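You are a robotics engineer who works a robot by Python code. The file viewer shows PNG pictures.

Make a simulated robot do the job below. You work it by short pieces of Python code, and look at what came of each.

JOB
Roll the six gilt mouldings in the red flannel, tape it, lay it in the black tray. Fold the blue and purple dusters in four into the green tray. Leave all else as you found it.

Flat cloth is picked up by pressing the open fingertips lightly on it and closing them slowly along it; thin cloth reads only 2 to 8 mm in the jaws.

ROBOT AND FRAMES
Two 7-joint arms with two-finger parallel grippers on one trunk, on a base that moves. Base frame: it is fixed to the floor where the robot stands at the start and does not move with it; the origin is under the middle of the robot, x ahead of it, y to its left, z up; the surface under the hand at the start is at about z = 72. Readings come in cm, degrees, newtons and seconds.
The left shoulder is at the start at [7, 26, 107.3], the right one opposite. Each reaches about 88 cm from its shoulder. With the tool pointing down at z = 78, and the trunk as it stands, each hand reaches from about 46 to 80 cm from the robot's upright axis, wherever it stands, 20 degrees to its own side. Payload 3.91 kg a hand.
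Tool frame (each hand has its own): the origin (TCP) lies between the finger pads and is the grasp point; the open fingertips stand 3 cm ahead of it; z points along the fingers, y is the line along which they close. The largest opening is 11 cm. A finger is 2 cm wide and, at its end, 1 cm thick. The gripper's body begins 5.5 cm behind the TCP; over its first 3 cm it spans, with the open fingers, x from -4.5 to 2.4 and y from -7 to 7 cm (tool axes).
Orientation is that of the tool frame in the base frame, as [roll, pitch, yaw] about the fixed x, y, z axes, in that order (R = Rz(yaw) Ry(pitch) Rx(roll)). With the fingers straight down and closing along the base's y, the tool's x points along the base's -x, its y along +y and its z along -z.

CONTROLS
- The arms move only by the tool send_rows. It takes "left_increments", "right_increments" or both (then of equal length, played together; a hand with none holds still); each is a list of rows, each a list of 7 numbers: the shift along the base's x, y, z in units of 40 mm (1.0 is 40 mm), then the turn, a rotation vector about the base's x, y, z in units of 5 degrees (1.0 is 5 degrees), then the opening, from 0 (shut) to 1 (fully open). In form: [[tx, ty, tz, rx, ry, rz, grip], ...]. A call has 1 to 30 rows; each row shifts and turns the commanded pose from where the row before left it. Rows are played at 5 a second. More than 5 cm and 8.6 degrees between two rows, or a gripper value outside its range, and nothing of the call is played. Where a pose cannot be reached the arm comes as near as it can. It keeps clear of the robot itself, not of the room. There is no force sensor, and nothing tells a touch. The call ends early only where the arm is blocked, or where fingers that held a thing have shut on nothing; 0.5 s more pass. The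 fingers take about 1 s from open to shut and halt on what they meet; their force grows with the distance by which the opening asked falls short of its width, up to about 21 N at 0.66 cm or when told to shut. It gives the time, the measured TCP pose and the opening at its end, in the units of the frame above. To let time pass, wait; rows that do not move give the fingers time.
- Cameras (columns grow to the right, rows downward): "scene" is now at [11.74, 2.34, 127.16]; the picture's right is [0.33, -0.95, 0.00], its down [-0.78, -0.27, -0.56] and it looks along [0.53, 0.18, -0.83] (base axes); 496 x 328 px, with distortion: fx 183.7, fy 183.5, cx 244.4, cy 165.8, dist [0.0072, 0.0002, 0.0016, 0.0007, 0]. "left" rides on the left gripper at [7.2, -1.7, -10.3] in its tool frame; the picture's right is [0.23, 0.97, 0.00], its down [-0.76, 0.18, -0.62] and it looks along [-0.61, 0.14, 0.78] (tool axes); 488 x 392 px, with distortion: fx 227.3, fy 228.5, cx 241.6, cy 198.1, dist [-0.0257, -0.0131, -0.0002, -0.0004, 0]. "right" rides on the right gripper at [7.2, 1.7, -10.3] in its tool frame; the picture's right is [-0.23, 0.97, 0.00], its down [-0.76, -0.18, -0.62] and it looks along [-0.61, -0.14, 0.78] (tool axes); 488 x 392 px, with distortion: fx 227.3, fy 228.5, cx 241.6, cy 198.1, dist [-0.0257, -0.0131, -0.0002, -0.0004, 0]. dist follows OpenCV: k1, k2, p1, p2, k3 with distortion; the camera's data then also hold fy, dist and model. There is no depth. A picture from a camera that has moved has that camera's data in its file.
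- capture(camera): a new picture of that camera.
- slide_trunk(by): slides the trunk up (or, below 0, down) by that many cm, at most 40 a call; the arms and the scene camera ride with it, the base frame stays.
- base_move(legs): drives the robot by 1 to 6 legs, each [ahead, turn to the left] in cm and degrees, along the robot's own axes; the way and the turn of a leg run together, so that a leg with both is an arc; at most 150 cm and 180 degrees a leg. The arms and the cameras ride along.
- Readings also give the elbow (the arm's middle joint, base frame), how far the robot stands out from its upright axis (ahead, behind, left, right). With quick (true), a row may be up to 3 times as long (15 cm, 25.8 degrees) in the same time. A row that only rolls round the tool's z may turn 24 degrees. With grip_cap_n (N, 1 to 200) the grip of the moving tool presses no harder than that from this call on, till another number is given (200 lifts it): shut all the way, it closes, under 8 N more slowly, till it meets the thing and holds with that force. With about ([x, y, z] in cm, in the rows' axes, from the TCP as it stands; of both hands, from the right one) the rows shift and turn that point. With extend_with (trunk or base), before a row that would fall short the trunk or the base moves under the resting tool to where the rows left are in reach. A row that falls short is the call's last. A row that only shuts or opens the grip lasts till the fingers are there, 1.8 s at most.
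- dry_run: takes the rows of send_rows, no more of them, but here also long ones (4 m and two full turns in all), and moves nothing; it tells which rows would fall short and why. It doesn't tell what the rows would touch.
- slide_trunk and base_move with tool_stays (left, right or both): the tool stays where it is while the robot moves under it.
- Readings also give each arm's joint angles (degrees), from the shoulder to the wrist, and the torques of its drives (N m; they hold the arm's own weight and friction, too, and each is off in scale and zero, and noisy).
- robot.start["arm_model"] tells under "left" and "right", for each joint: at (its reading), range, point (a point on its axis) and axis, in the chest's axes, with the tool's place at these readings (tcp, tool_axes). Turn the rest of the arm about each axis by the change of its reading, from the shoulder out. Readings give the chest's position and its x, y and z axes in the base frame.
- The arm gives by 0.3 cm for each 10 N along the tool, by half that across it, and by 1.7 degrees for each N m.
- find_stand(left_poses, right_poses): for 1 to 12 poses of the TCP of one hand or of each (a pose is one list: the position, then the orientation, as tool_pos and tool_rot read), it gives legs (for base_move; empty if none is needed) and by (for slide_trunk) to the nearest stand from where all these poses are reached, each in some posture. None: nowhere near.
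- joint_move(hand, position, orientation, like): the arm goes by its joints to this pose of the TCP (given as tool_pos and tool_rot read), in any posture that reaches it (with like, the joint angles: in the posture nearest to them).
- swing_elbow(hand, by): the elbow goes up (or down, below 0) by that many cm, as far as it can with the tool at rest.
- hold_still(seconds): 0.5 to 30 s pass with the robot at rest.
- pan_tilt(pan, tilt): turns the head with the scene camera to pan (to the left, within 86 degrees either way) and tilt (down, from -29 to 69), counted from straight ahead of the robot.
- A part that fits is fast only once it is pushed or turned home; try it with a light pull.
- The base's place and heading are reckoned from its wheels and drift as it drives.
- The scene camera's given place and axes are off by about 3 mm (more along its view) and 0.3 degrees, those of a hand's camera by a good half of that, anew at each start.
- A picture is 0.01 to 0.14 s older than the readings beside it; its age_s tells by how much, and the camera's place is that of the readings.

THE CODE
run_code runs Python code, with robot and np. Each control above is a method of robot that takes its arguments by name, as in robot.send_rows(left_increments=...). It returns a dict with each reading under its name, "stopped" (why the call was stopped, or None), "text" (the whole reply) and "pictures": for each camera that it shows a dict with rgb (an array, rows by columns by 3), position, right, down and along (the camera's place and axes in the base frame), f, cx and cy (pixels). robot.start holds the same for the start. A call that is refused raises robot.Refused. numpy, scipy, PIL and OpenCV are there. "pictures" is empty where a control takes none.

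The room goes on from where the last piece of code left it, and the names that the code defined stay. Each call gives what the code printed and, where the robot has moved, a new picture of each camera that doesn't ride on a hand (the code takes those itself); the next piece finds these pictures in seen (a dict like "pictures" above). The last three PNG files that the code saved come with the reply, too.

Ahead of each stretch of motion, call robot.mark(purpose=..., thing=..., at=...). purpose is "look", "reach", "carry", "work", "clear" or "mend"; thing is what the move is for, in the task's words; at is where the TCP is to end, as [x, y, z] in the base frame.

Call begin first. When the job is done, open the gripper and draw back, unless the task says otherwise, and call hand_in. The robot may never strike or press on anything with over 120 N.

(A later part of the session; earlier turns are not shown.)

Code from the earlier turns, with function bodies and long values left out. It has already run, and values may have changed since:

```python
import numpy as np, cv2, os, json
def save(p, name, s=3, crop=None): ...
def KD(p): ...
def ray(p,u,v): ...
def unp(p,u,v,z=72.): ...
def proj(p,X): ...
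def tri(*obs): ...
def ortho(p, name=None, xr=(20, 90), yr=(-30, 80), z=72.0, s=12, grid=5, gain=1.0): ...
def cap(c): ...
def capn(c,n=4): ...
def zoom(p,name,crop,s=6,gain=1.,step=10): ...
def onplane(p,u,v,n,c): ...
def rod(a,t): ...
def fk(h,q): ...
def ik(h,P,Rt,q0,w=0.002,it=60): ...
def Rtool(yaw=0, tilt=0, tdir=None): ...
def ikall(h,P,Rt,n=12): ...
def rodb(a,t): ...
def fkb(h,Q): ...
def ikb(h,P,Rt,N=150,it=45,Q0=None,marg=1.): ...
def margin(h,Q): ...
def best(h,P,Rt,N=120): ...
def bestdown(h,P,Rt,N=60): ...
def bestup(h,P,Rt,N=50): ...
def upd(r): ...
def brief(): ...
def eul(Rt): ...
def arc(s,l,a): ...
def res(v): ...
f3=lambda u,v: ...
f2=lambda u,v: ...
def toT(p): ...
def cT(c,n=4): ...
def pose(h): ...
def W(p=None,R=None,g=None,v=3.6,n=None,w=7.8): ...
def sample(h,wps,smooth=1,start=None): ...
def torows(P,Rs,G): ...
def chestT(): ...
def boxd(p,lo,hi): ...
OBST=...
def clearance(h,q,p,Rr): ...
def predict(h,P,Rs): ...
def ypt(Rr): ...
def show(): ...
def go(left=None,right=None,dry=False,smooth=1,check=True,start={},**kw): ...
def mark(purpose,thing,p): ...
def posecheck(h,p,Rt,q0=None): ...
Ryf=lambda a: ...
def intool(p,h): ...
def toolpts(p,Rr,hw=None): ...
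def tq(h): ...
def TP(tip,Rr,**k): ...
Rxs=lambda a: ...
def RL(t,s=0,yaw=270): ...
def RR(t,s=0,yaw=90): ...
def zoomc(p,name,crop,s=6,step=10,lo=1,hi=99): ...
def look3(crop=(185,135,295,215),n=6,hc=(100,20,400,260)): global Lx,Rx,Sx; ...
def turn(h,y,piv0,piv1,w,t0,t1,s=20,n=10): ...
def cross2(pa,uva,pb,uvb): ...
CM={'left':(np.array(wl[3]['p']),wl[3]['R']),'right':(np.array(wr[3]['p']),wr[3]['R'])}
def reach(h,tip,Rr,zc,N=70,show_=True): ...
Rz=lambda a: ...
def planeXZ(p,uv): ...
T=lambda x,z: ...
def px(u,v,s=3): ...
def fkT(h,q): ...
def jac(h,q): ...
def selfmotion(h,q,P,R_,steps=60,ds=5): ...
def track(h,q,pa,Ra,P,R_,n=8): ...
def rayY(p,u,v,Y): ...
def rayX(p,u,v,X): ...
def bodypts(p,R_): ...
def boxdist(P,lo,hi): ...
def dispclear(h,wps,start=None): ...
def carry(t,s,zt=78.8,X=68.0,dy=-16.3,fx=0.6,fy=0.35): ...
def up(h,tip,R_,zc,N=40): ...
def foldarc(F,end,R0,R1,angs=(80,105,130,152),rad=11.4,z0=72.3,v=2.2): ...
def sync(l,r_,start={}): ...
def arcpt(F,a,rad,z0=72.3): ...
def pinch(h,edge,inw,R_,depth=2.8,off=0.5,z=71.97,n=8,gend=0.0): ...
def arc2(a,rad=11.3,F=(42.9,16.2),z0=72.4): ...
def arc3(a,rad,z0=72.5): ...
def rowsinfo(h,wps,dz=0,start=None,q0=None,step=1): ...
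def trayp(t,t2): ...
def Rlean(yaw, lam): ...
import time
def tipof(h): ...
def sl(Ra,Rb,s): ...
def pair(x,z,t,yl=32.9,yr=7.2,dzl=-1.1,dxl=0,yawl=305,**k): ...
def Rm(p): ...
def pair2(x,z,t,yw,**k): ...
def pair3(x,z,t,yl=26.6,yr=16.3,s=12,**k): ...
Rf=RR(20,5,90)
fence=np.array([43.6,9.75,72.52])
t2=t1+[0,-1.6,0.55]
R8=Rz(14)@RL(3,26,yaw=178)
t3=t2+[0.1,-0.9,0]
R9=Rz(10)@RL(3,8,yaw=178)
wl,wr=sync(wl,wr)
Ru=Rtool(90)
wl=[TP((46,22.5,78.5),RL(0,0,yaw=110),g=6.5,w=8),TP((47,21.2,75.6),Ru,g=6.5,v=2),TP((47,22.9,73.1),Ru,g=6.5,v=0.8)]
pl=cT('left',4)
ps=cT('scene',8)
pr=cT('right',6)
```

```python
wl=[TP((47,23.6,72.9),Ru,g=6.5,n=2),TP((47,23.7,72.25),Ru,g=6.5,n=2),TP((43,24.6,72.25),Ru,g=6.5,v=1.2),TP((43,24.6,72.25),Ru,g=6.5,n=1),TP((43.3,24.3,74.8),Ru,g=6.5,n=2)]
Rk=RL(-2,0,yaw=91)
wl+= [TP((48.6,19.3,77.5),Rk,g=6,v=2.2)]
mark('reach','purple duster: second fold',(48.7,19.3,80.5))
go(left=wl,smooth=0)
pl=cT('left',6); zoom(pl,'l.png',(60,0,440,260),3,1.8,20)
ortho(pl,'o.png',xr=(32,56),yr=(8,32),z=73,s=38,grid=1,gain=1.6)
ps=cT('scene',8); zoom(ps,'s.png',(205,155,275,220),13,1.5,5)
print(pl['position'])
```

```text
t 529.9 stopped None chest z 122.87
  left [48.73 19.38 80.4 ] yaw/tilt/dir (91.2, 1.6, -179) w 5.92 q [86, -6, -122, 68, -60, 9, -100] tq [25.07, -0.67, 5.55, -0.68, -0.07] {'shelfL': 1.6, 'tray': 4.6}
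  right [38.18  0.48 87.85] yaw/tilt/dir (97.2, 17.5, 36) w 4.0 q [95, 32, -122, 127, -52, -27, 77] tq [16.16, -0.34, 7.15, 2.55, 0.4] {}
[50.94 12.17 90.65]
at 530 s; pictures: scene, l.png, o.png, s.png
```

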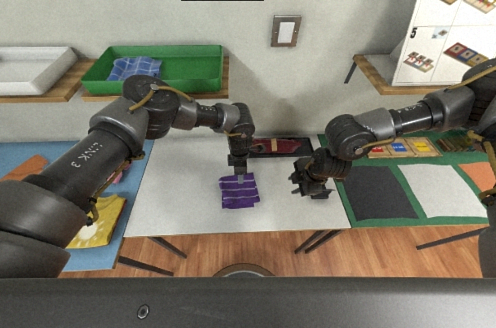

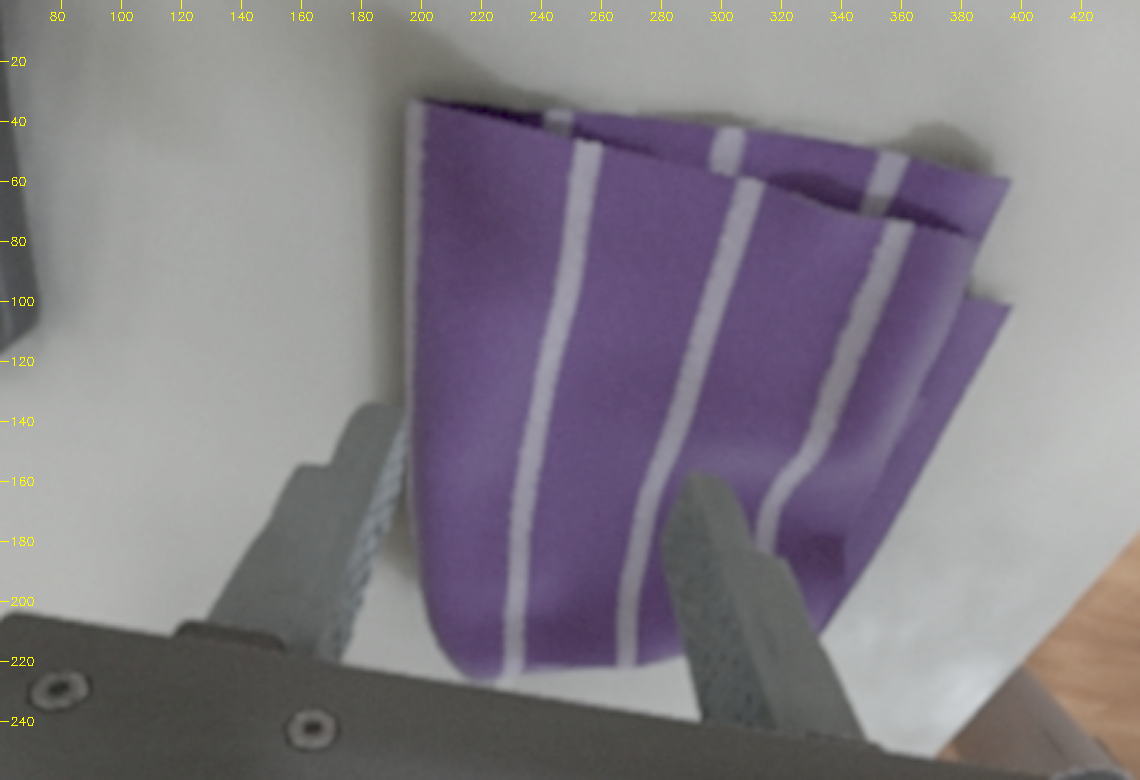

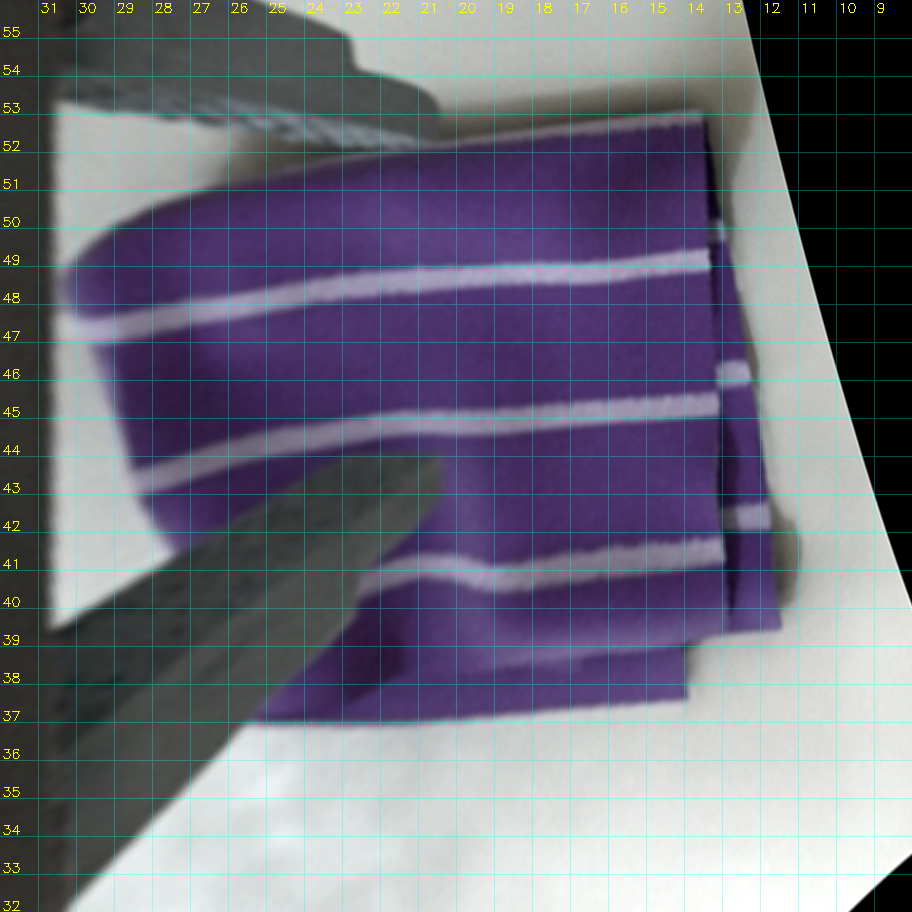

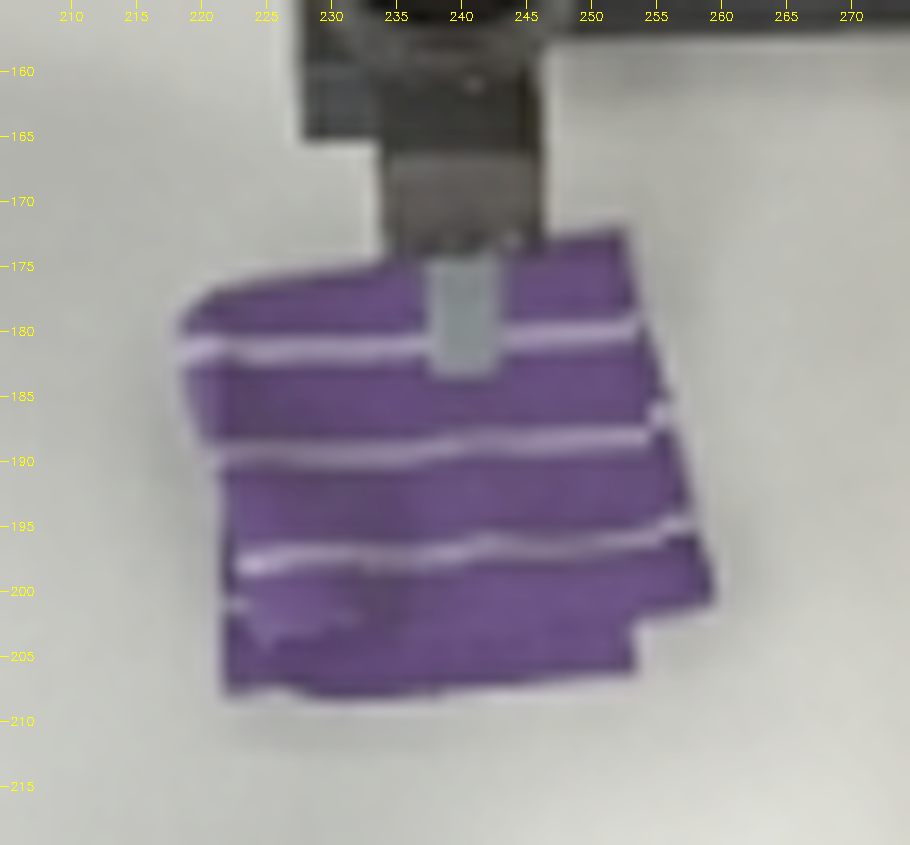

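```python
Rk=Rz(7)@RL(-2.5,0,yaw=90)
inw5=np.array([np.cos(np.radians(187)),np.sin(np.radians(187))])
edge5=np.array([52.25,20.0])
cc=np.r_[edge5+inw5*(4.8-5.3/2),72.0]
rowsinfo('left',[TP(cc+[0,0,3.2],Rk),TP(cc,Rk),TP(cc+np.r_[inw5*2.4,0],Rk)])
go(left=[TP(cc+[0,0,3.2],Rk,g=5.3,v=1.4)],check=False)
c5=pinch('left',edge5,inw5,Rk,depth=4.8,off=0.5,z=72.0,n=11)
pl=cT('left',6); zoom(pl,'l.png',(100,0,488,260),3,1.8,20)
pr=cT('right',6); zoom(pr,'r.png',(160,110,330,240),6,1.5,20)
ps=cT('scene',8); zoom(ps,'s.png',(205,155,275,220),13,1.5,5)
```

```text
0 [48.6 19.4 77.4] [  86   -6 -122   68  -60    9 -100] 0.0 {'shelfL': np.float64(1.5), 'tray': np.float64(4.6)}
1 [49.7 19.6 75. ] [  82   -7 -123   60  -59   11 -100] 0.0 {'shelfL': np.float64(2.2), 'tray': np.float64(4.8)}
2 [49.5 19.7 72.8] [  80   -8 -124   57  -57   11 -100] 0.0 {'shelfL': np.float64(3.7), 'tray': np.float64(6.0)}
3 [47.7 19.4 72. ] [  79   -7 -123   61  -57    7  -98] 0.0 {'shelfL': np.float64(5.0)}
t 532.5 stopped None chest z 122.89
  left [50.28 19.75 75.23] yaw/tilt/dir (97.1, 2.7, -171) w 5.33 q [79, -9, -125, 54, -57, 12, -102] tq [21.66, -2.39, 3.59, -1.01, 0.03] {'shelfL': 3.9}
  right [38.14  0.41 87.85] yaw/tilt/dir (97.2, 17.5, 36) w 4.0 q [95, 32, -122, 127, -52, -27, 77] tq [15.56, -0.4, 7.42, 1.96, 0.49] {}
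give [ 0.03 -0.    0.23]
t 544.7 stopped None chest z 122.87
  left [47.97 19.5  75.35] yaw/tilt/dir (97.1, 2.5, -161) w 0.59 q [79, -6, -123, 62, -57, 7, -98] tq [20.3, -1.69, 4.13, -0.37, -0.15] {'shelfL': 4.7}
  right [38.16  0.44 87.86] yaw/tilt/dir (97.2, 17.5, 36) w 4.0 q [95, 32, -122, 127, -52, -27, 77] tq [16.24, -0.58, 7.13, 2.22, 0.44] {}
at 545 s; pictures: scene, l.png, r.png, s.png
```

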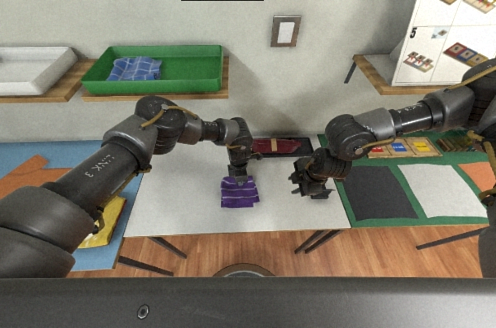

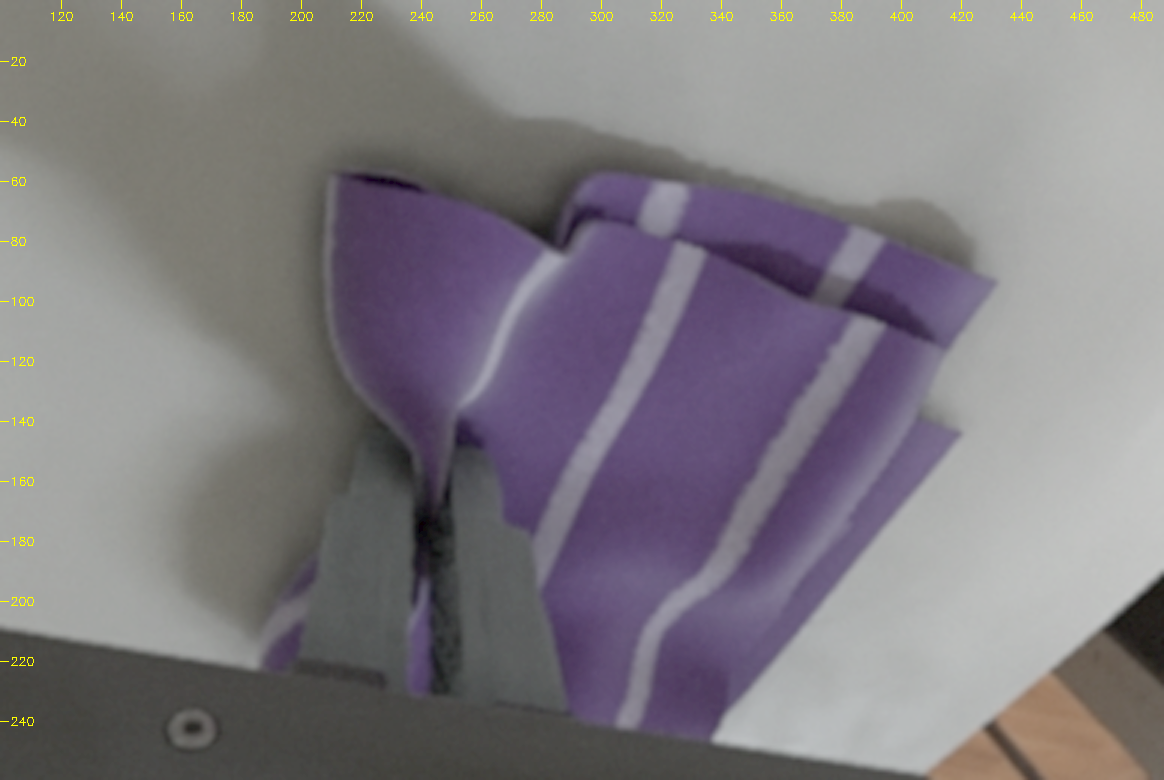

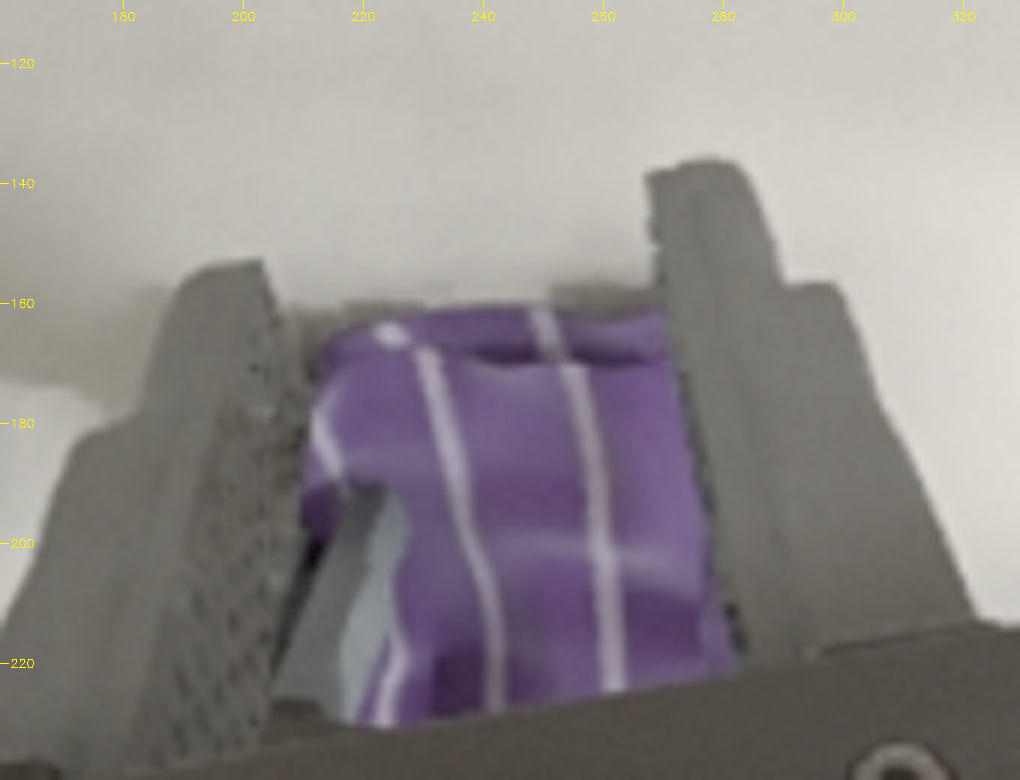

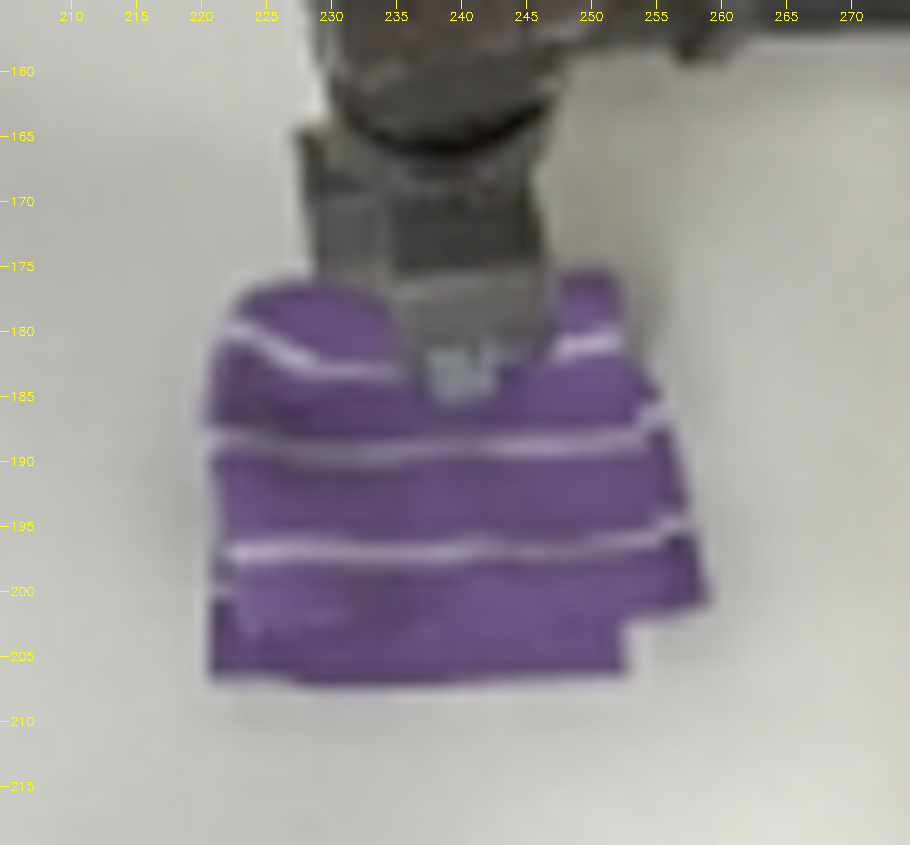

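```python
mark('carry','purple duster into the green tray',(64,38,118))
Rk2=Rz(7)@RL(2,0,yaw=90)
go(left=[TP(c5+[-0.6,-0.05,3],Rk,v=1.0),TP(c5+[-2.2,-0.2,7.5],Rk2,v=1.4)],start={'left':CM['left']})
pl=cT('left',6); zoom(pl,'l.png',(100,0,488,260),3,1.8,20)
pr=cT('right',6); zoom(pr,'r.png',(160,110,330,240),6,1.5,20)
ps=cT('scene',8); zoom(ps,'s.png',(205,155,275,220),13,1.5,5)
```

```text
t 546.7 stopped None chest z 122.87
  left [45.34 19.36 82.52] yaw/tilt/dir (97.0, 2.1, -1) w 0.41 q [87, -2, -117, 83, -63, -1, -85] tq [23.98, -0.82, 6.39, -0.61, -0.14] {'shelfL': 4.3}
  right [38.19  0.47 87.85] yaw/tilt/dir (97.2, 17.5, 36) w 4.0 q [95, 32, -122, 127, -52, -27, 77] tq [16.38, -1.28, 7.17, 2.51, 0.33] {}
at 547 s; pictures: scene, l.png, r.png, s.png
```

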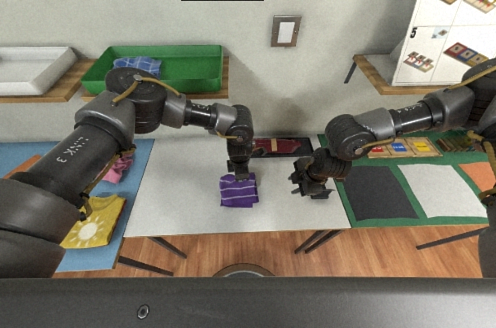

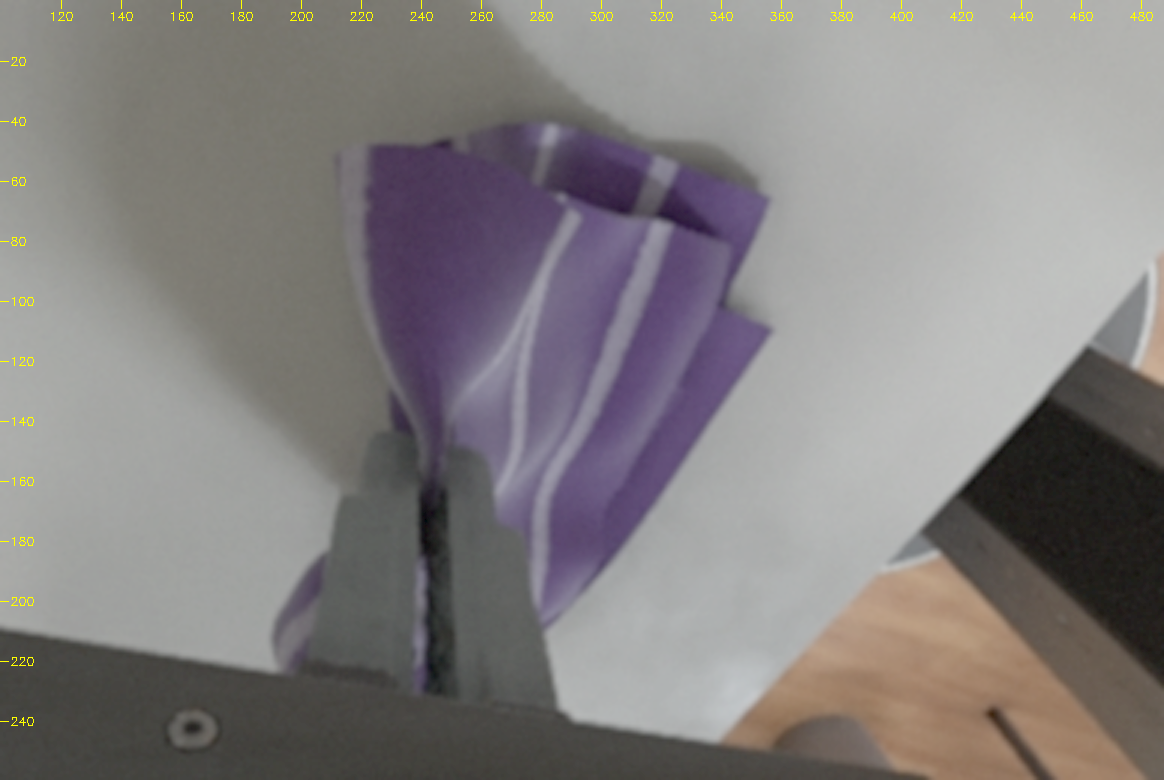

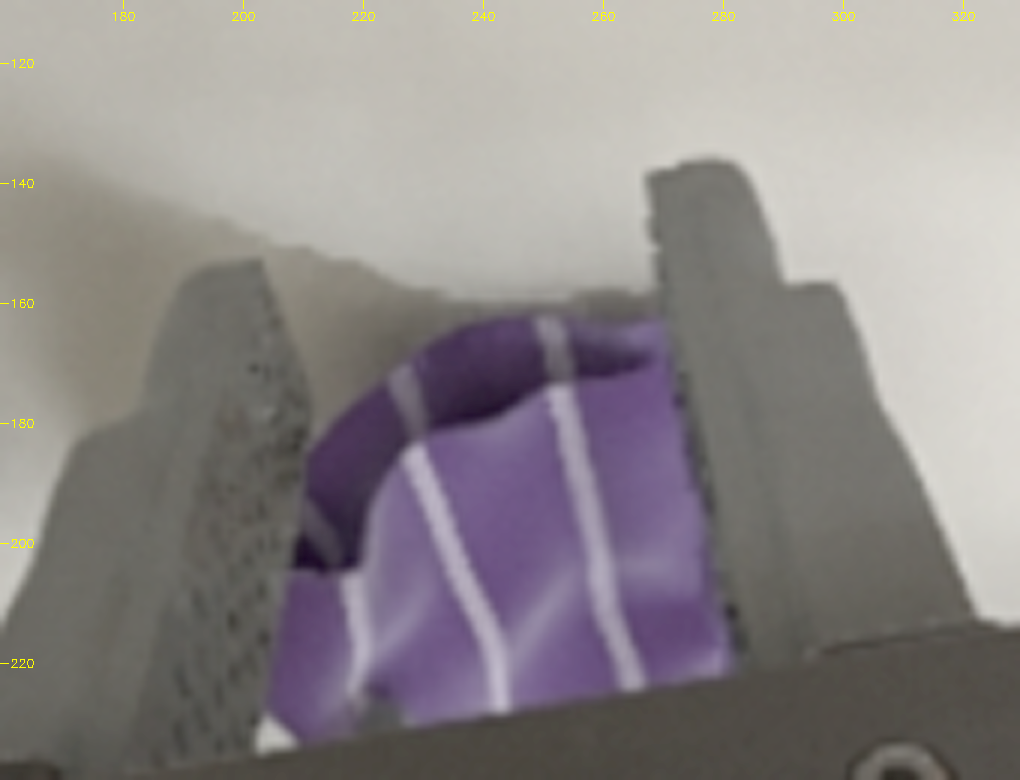

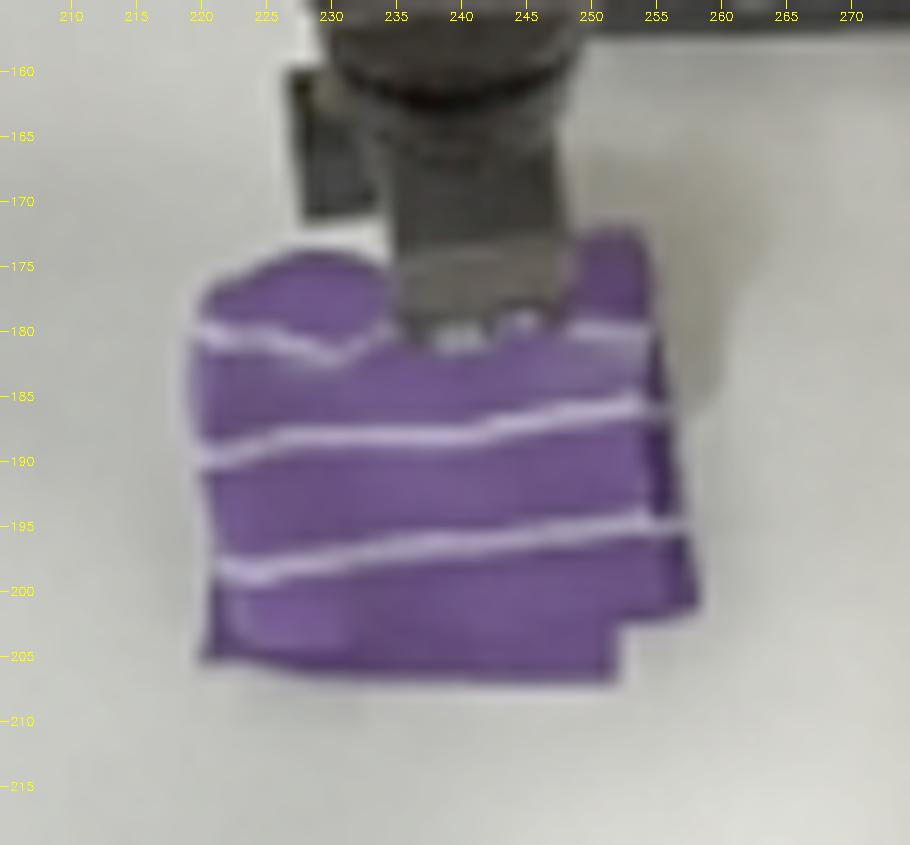

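```python
wp=[TP((43,19.5,86.5),RL(4,0,yaw=99),v=1.6),TP((42,23,97),RL(7,0,yaw=140),v=2.4,w=6),TP((42,27,109),RL(11,0,yaw=180),v=2.4,w=6)]
rowsinfo('left',wp,step=3)
go(left=wp,dry=True)
go(left=wp)
time.sleep(0.8)
pl=cT('left',6); zoom(pl,'l.png',(130,0,380,240),4,1.8,20)
ps=cT('scene',8); zoom(ps,'s.png',(180,110,250,180),13,1.5,5)
```

```text
0 [45.5 19.4 79.5] [  87   -2 -117   83  -63   -1  -85] 0.0 {'shelfL': np.float64(4.3)}
3 [44.  19.4 83.7] [  92   -1 -114   91  -66   -2  -78] 0.0 {}
6 [42.9 20.  88. ] [  96    1 -110   99  -70   -2  -66] 0.0 {}
9 [42.4 21.5 92.5] [  99    4 -105  105  -75    0  -45] 0.0 {}
12 [42.  23.  97.1] [ 104    7 -101  110  -79    3  -25] 0.0 {'shelfL': np.float64(4.0)}
15 [ 42.   24.7 102.1] [108  11 -96 114 -82   7  -7] 0.0 {'shelfL': np.float64(4.7), 'tray': np.float64(4.7)}
18 [ 42.   26.4 107.3] [116  13 -95 117 -82  13  10] 0.0 {}
rows {'left': 19}
 pred left err 0.0 margin 2 {'shelfL': 3.3, 'tray': 4.7} q [118, 14, -95, 117, -82, 15, 15]
every row is in reach
t 551.1 stopped None chest z 122.79
  left [ 41.44  26.97 111.96] yaw/tilt/dir (180.1, 10.8, -1) w 0.41 q [126, 13, -106, 118, -70, 17, 16] tq [19.58, 2.21, 5.92, -3.01, -0.24] {}
  right [38.19  0.46 87.84] yaw/tilt/dir (97.2, 17.5, 36) w 4.0 q [95, 32, -122, 127, -52, -27, 77] tq [16.34, -0.92, 6.84, 2.44, 0.37] {}
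at 553 s; pictures: scene, l.png, s.png
```

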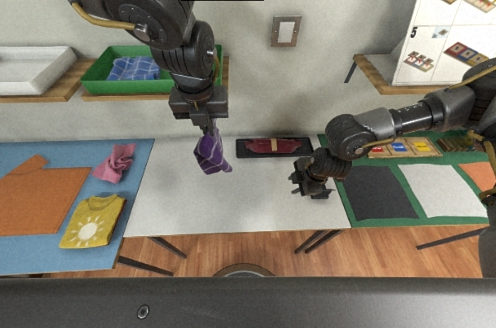

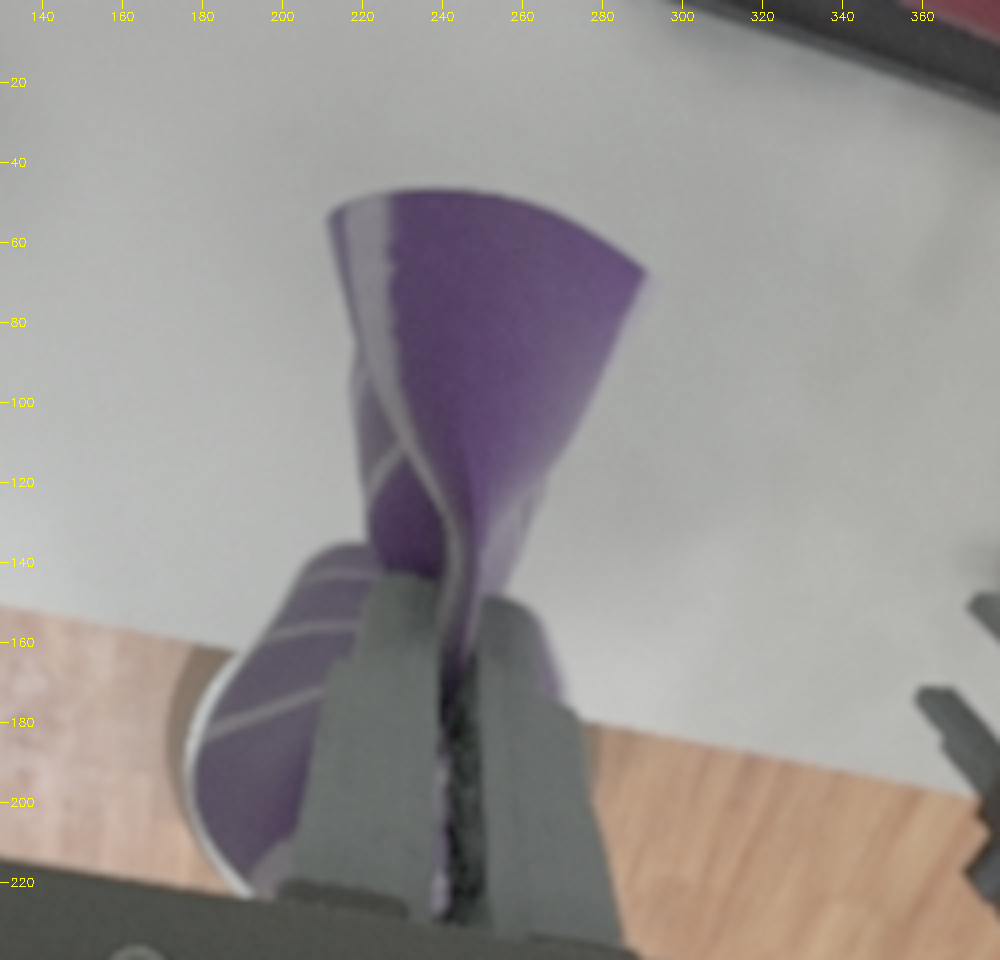

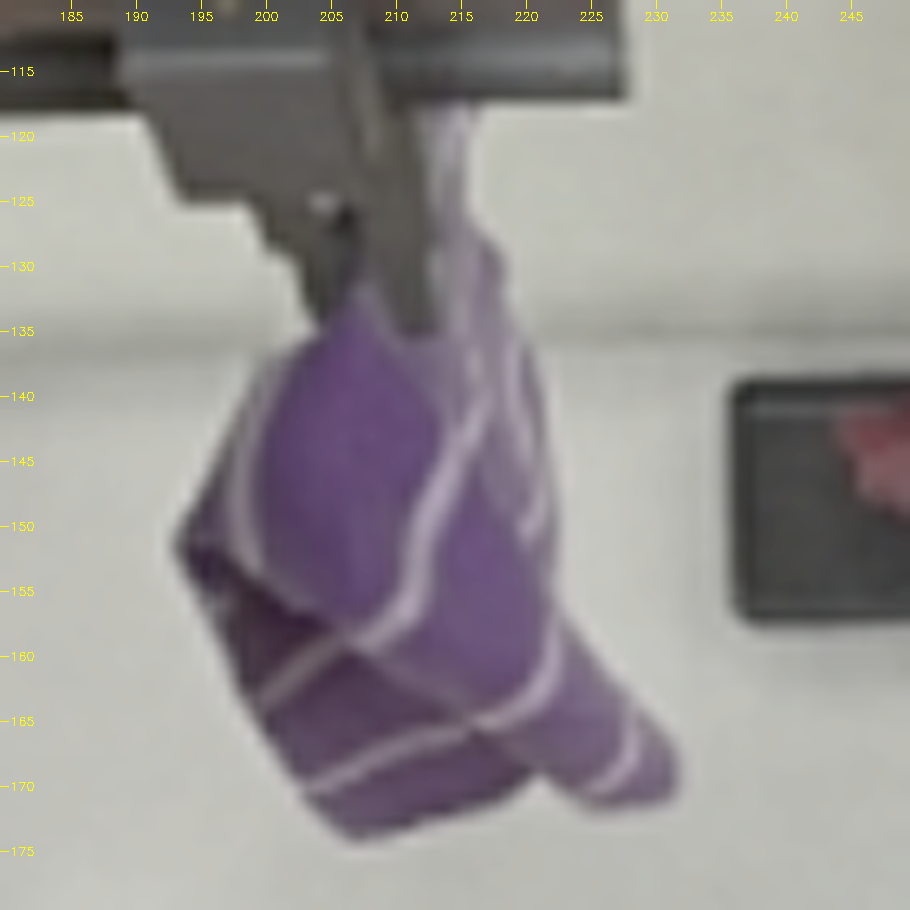

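```python
for a in [(207,174),(231,170),(193,151)]:
    o,d=ray(ps,*a); print(a,[(o+d*(x-o[0])/d[0]).round(1) for x in (35,37)])
r=upd(robot.slide_trunk(by=17.5)); show()
Rt1=RL(18,0,yaw=180)
wp=[TP((47,27.5,129.5),RL(13,0,yaw=180),v=2.4),TP((58,28.5,130),RL(16,0,yaw=180),v=2.6),TP((65,29.5,129),Rt1,v=2.0)]
wp2=[TP((65,29.5,124),Rt1,v=1.8),TP((65,31.5,120.7),Rt1,v=1.5),TP((65,35,118),Rt1,v=1.5),TP((65,38.3,115.4),RL(14,0,yaw=180),v=1.3)]
rowsinfo('left',wp+wp2,step=3)
go(left=wp+wp2,dry=True)
ps=cT('scene',8); zoom(ps,'s.png',(110,75,250,160),7,1.3,10)
ortho(ps,'o.png',xr=(50,80),yr=(18,66),z=112.3,s=20,grid=2,gain=1.3)
```

```text
(207, 174) [array([ 35. ,  28.8, 100. ]), array([37. , 29.5, 96.9])]
(231, 170) [array([ 35. ,  22.1, 101.6]), array([37. , 22.3, 98.6])]
(193, 151) [array([ 35. ,  30.4, 110. ]), array([ 37. ,  31.1, 107.6])]
t 555.7 stopped None chest z 140.26
  left [ 41.47  26.93 129.37] yaw/tilt/dir (180.2, 10.7, -1) w 0.41 q [126, 13, -106, 118, -70, 17, 17] tq [20.1, 1.92, 5.83, -3.08, -0.28] {}
  right [ 38.29   0.45 105.23] yaw/tilt/dir (97.2, 17.5, 36) w 4.0 q [96, 32, -123, 127, -51, -27, 77] tq [16.7, -0.44, 7.67, 2.52, 0.34] {}
0 [ 42.   26.9 126.4] [ 126   13 -106  118  -70   17   17] 0.0 {}
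3 [ 47.1  27.5 129.3] [ 128   13 -108  108  -71   19    6] 0.0 {}
6 [ 53.6  28.1 129.8] [ 126   11 -113   94  -71   20   -6] 0.0 {}
9 [ 59.8  28.8 129.7] [ 124    8 -118   79  -69   21  -17] 0.0 {}
12 [ 64.6  29.4 128.6] [ 121    5 -122   67  -66   23  -24] 0.0 {}
15 [ 65.   29.7 124.1] [ 116    6 -123   69  -63   19  -23] 0.0 {}
18 [ 65.   31.6 120.8] [ 114    9 -123   72  -61   15  -22] 0.0 {}
21 [ 65.   34.9 118.1] [ 112   13 -125   75  -59   12  -24] 0.0 {}
24 [ 65.   37.5 116. ] [ 110   15 -126   73  -58   14  -27] 0.0 {'tray': np.float64(5.6), 'wall': np.float64(5.7)}
rows {'left': 25}
 pred left err 0.0 margin 12 {'tray': 5.1, 'wall': 5.5} q [109, 15, -127, 72, -58, 15, -28]
every row is in reach
at 557 s; pictures: scene, s.png, o.png
```

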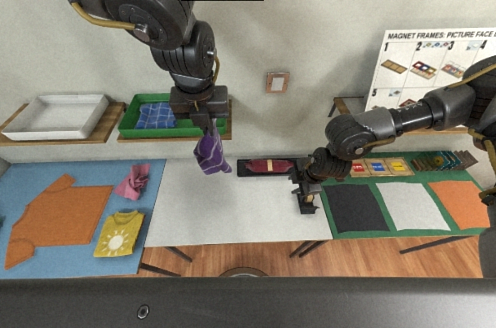

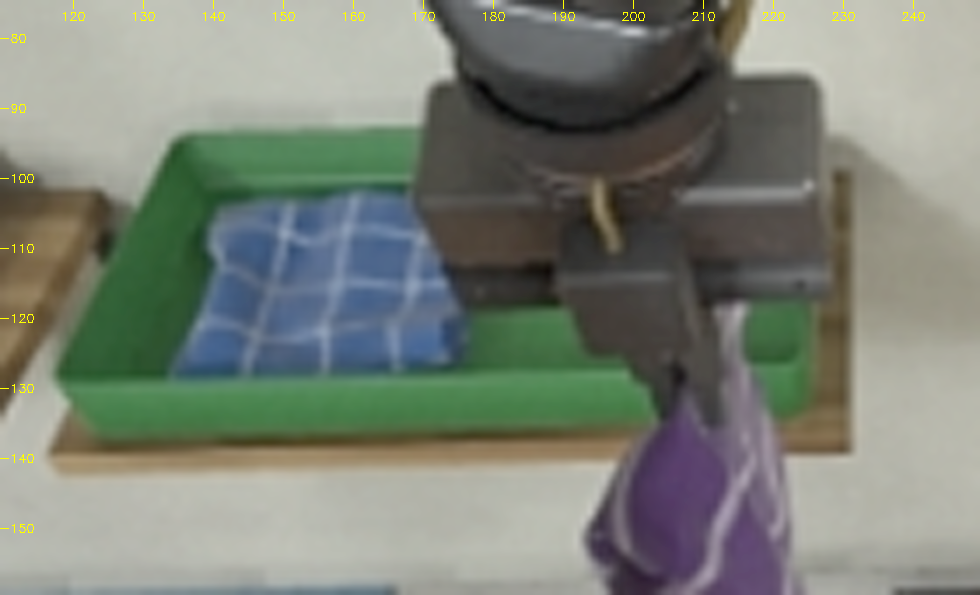

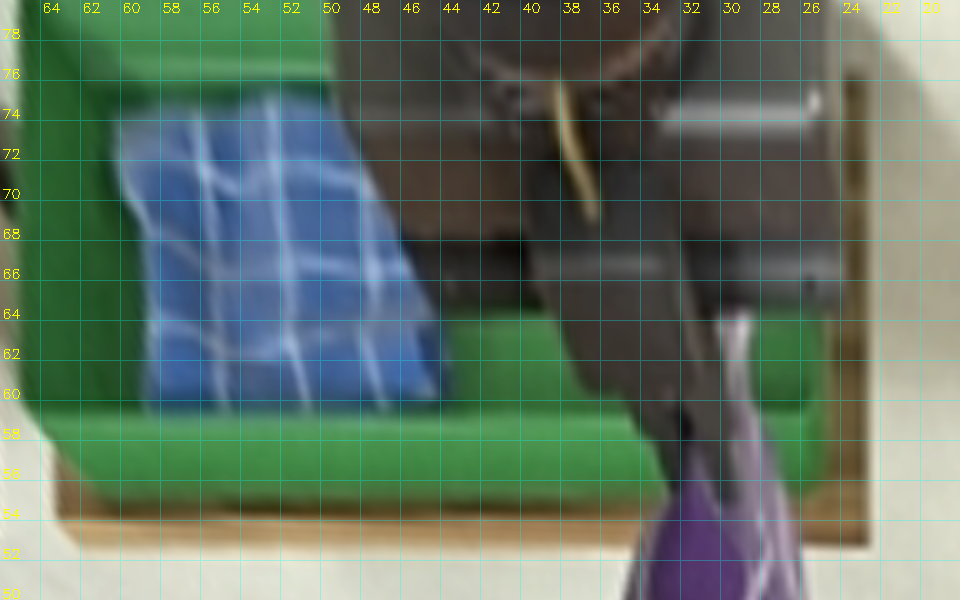

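```python
Rt1=RL(17,6,yaw=180)
wp=[TP((47,25,129.3),RL(13,2,yaw=180),v=2.4),TP((58,21.5,130),RL(16,5,yaw=180),v=2.6),TP((65.3,20.5,128.3),Rt1,v=1.8)]
wp2=[TP((65.8,24.5,123.7),Rt1,v=1.4),TP((65.8,29.5,120.3),Rt1,v=1.4),TP((65.8,34.5,117.6),RL(15,6,yaw=180),v=1.4)]
rowsinfo('left',wp+wp2,step=3)
go(left=wp+wp2,dry=True)
```

```text
0 [ 42.   26.9 126.4] [ 126   13 -106  118  -70   17   17] 0.0 {}
3 [ 47.1  25.  129.1] [ 127   11 -107  106  -70   19    7] 0.0 {}
6 [ 53.6  22.9 129.7] [ 125    7 -111   90  -68   20   -4] 0.0 {}
9 [ 59.5  21.3 129.7] [ 122    2 -115   74  -65   23  -14] 0.0 {}
12 [ 63.8  20.7 128.6] [ 119   -3 -120   60  -63   27  -21] 0.0 {}
15 [ 65.5  22.1 126.5] [ 116   -2 -122   58  -61   26  -23] 0.0 {'wall': np.float64(5.6)}
18 [ 65.8  24.5 123.8] [ 114    2 -122   63  -59   23  -23] 0.0 {'wall': np.float64(5.3)}
21 [ 65.8  27.5 121.7] [ 113    6 -122   67  -58   19  -23] 0.0 {'wall': np.float64(5.3)}
24 [ 65.8  30.5 119.8] [ 112   10 -123   70  -56   17  -24] 0.0 {'wall': np.float64(5.2)}
27 [ 65.8  33.5 118.1] [ 111   13 -124   71  -55   18  -27] 0.0 {'wall': np.float64(4.9)}
rows {'left': 28}
 pred left err 0.0 margin 13 {'tray': 6.9, 'wall': 4.8} q [110, 14, -124, 71, -55, 18, -27]
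every row is in reach
at 557 s; pictures: scene
```

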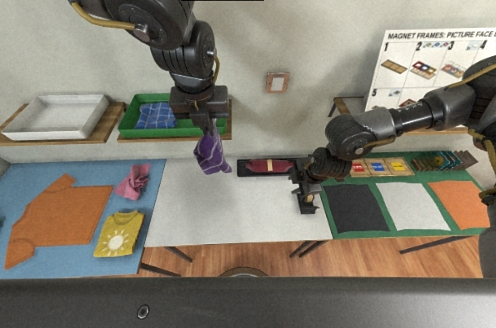

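```python
mark('carry','purple duster into the green tray',(65,38.5,118.3))
go(left=wp+wp2[:1])
pl=cT('left',4); zoom(pl,'l.png',(60,0,400,240),3,1.8,20)
ps=cT('scene',8); zoom(ps,'s.png',(170,60,270,145),10,1.4,10)
```

```text
t 560.9 stopped None chest z 140.26
  left [ 64.88  24.88 126.59] yaw/tilt/dir (179.1, 18.1, -20) w 0.41 q [114, 2, -121, 63, -60, 22, -23] tq [26.98, 0.81, 5.03, -3.2, 0.31] {}
  right [ 38.2    0.43 105.32] yaw/tilt/dir (97.2, 17.5, 36) w 4.0 q [96, 32, -123, 127, -51, -27, 77] tq [16.42, -1.09, 6.84, 1.9, 0.41] {}
at 561 s; pictures: scene, l.png, s.png
```

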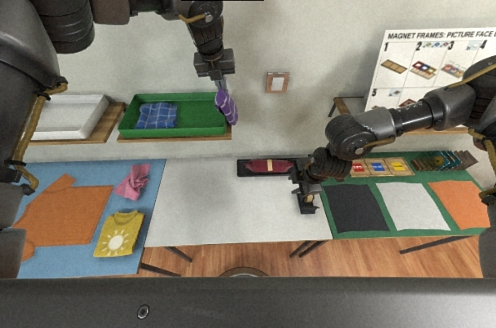

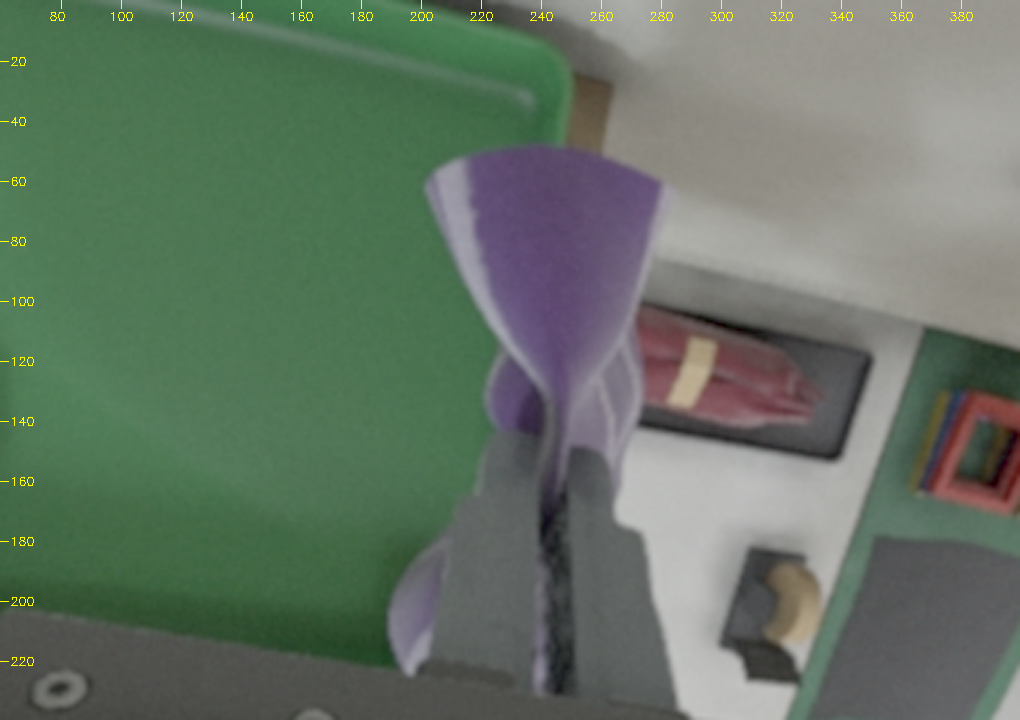

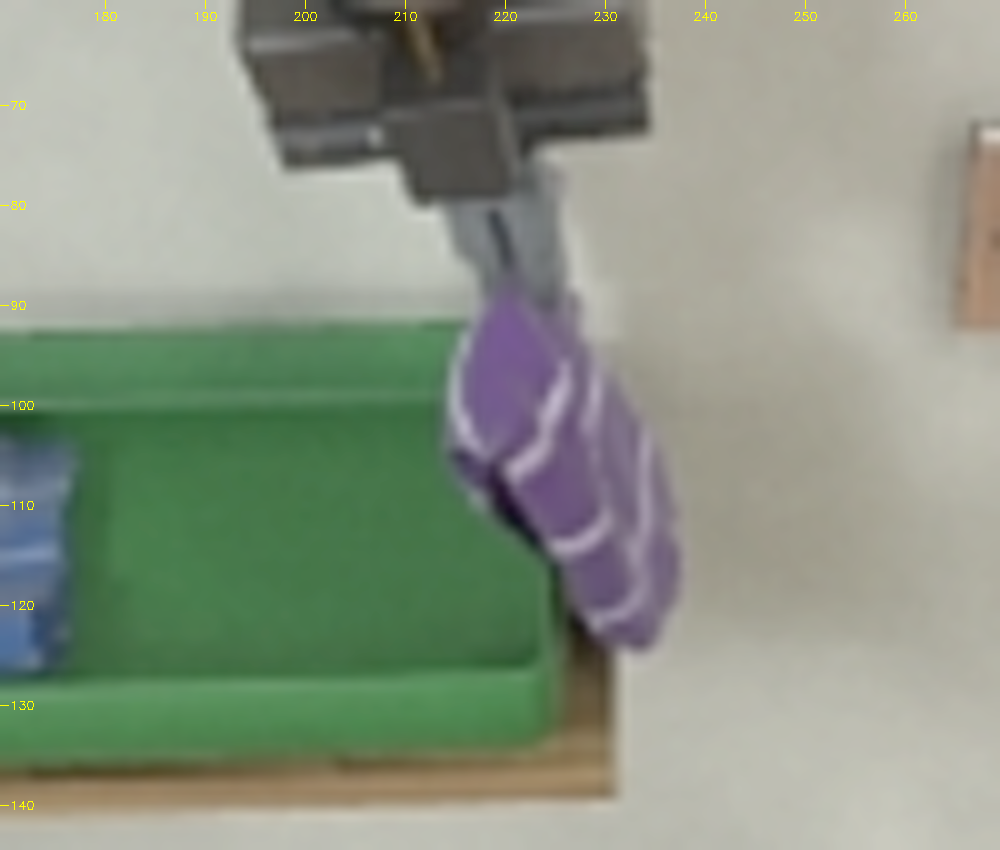

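```python
go(left=wp2[1:]+[TP((65.8,36.5,116.6),RL(14,6,yaw=180),v=1.2)])
pl=cT('left',4); zoom(pl,'l.png',(100,0,460,260),3,1.8,20)
ps=cT('scene',8); zoom(ps,'s.png',(150,70,250,145),10,1.4,10)
```

```text
t 563.9 stopped None chest z 140.22
  left [ 65.05  36.84 119.48] yaw/tilt/dir (179.1, 15.5, -23) w 0.41 q [110, 16, -126, 71, -54, 18, -29] tq [26.79, -1.17, 5.56, -2.96, 0.22] {'wall': 4.7}
  right [ 38.2    0.45 105.32] yaw/tilt/dir (97.2, 17.5, 36) w 4.0 q [96, 32, -123, 127, -51, -27, 77] tq [16.38, -0.98, 7.19, 1.81, 0.38] {}
at 564 s; pictures: scene, l.png, s.png
```

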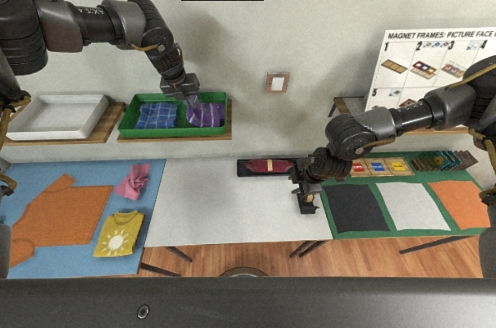

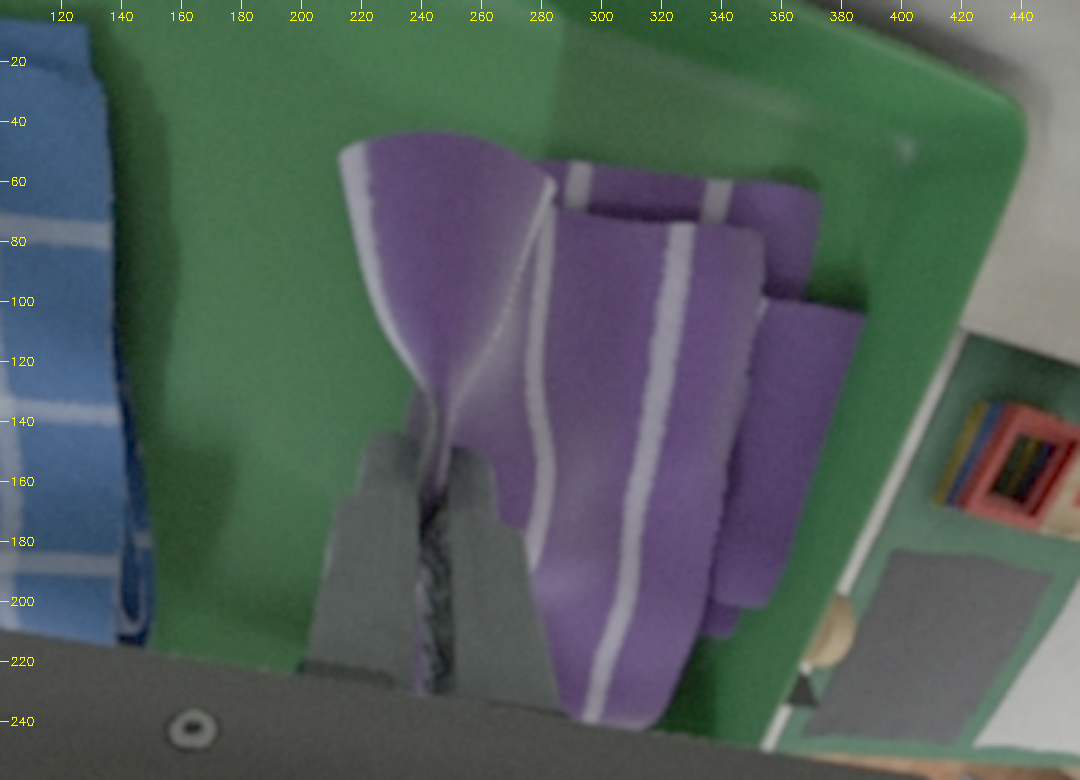

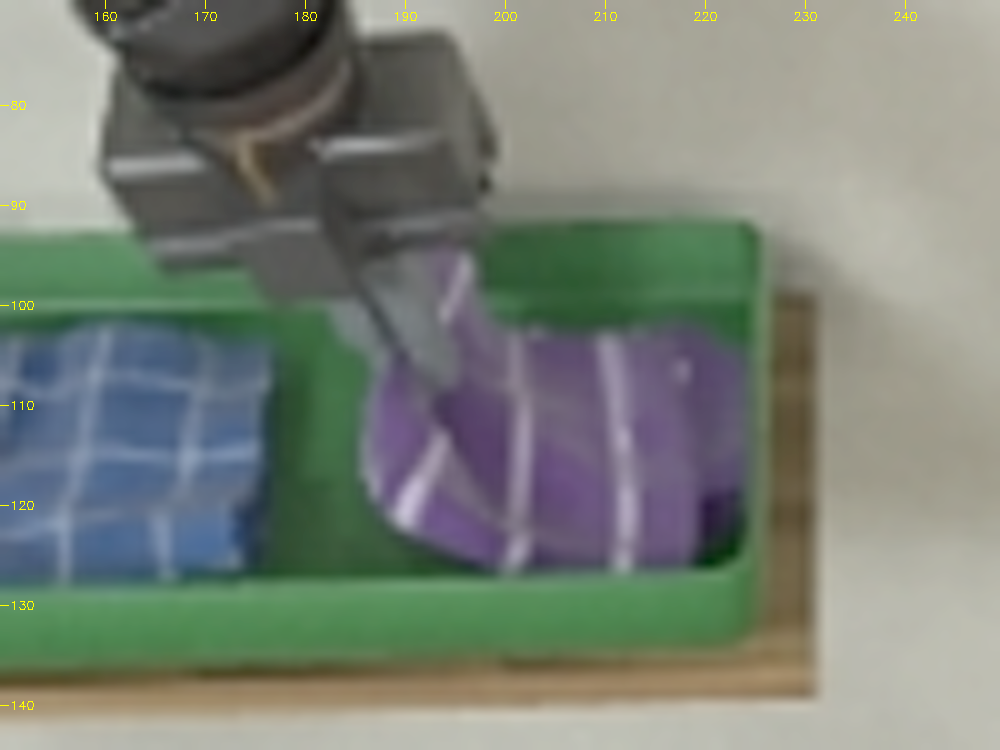

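```python
import inspect
print(tipof('left'), pose('left'))
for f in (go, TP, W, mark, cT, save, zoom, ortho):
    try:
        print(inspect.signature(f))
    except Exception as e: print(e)
pl=cT('left',1); ps=cT('scene',1)
save(pl,'l.png'); save(ps,'s.png')
```

```text
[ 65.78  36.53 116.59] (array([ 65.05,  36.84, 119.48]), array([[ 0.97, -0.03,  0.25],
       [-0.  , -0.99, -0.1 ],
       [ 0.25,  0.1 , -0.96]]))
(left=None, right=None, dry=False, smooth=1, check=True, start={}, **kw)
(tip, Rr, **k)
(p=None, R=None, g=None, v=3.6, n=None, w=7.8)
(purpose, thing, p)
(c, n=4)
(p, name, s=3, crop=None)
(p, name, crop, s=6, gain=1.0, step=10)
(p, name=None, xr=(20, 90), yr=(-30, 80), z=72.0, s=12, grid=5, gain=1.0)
at 564 s; pictures: l.png, s.png
```

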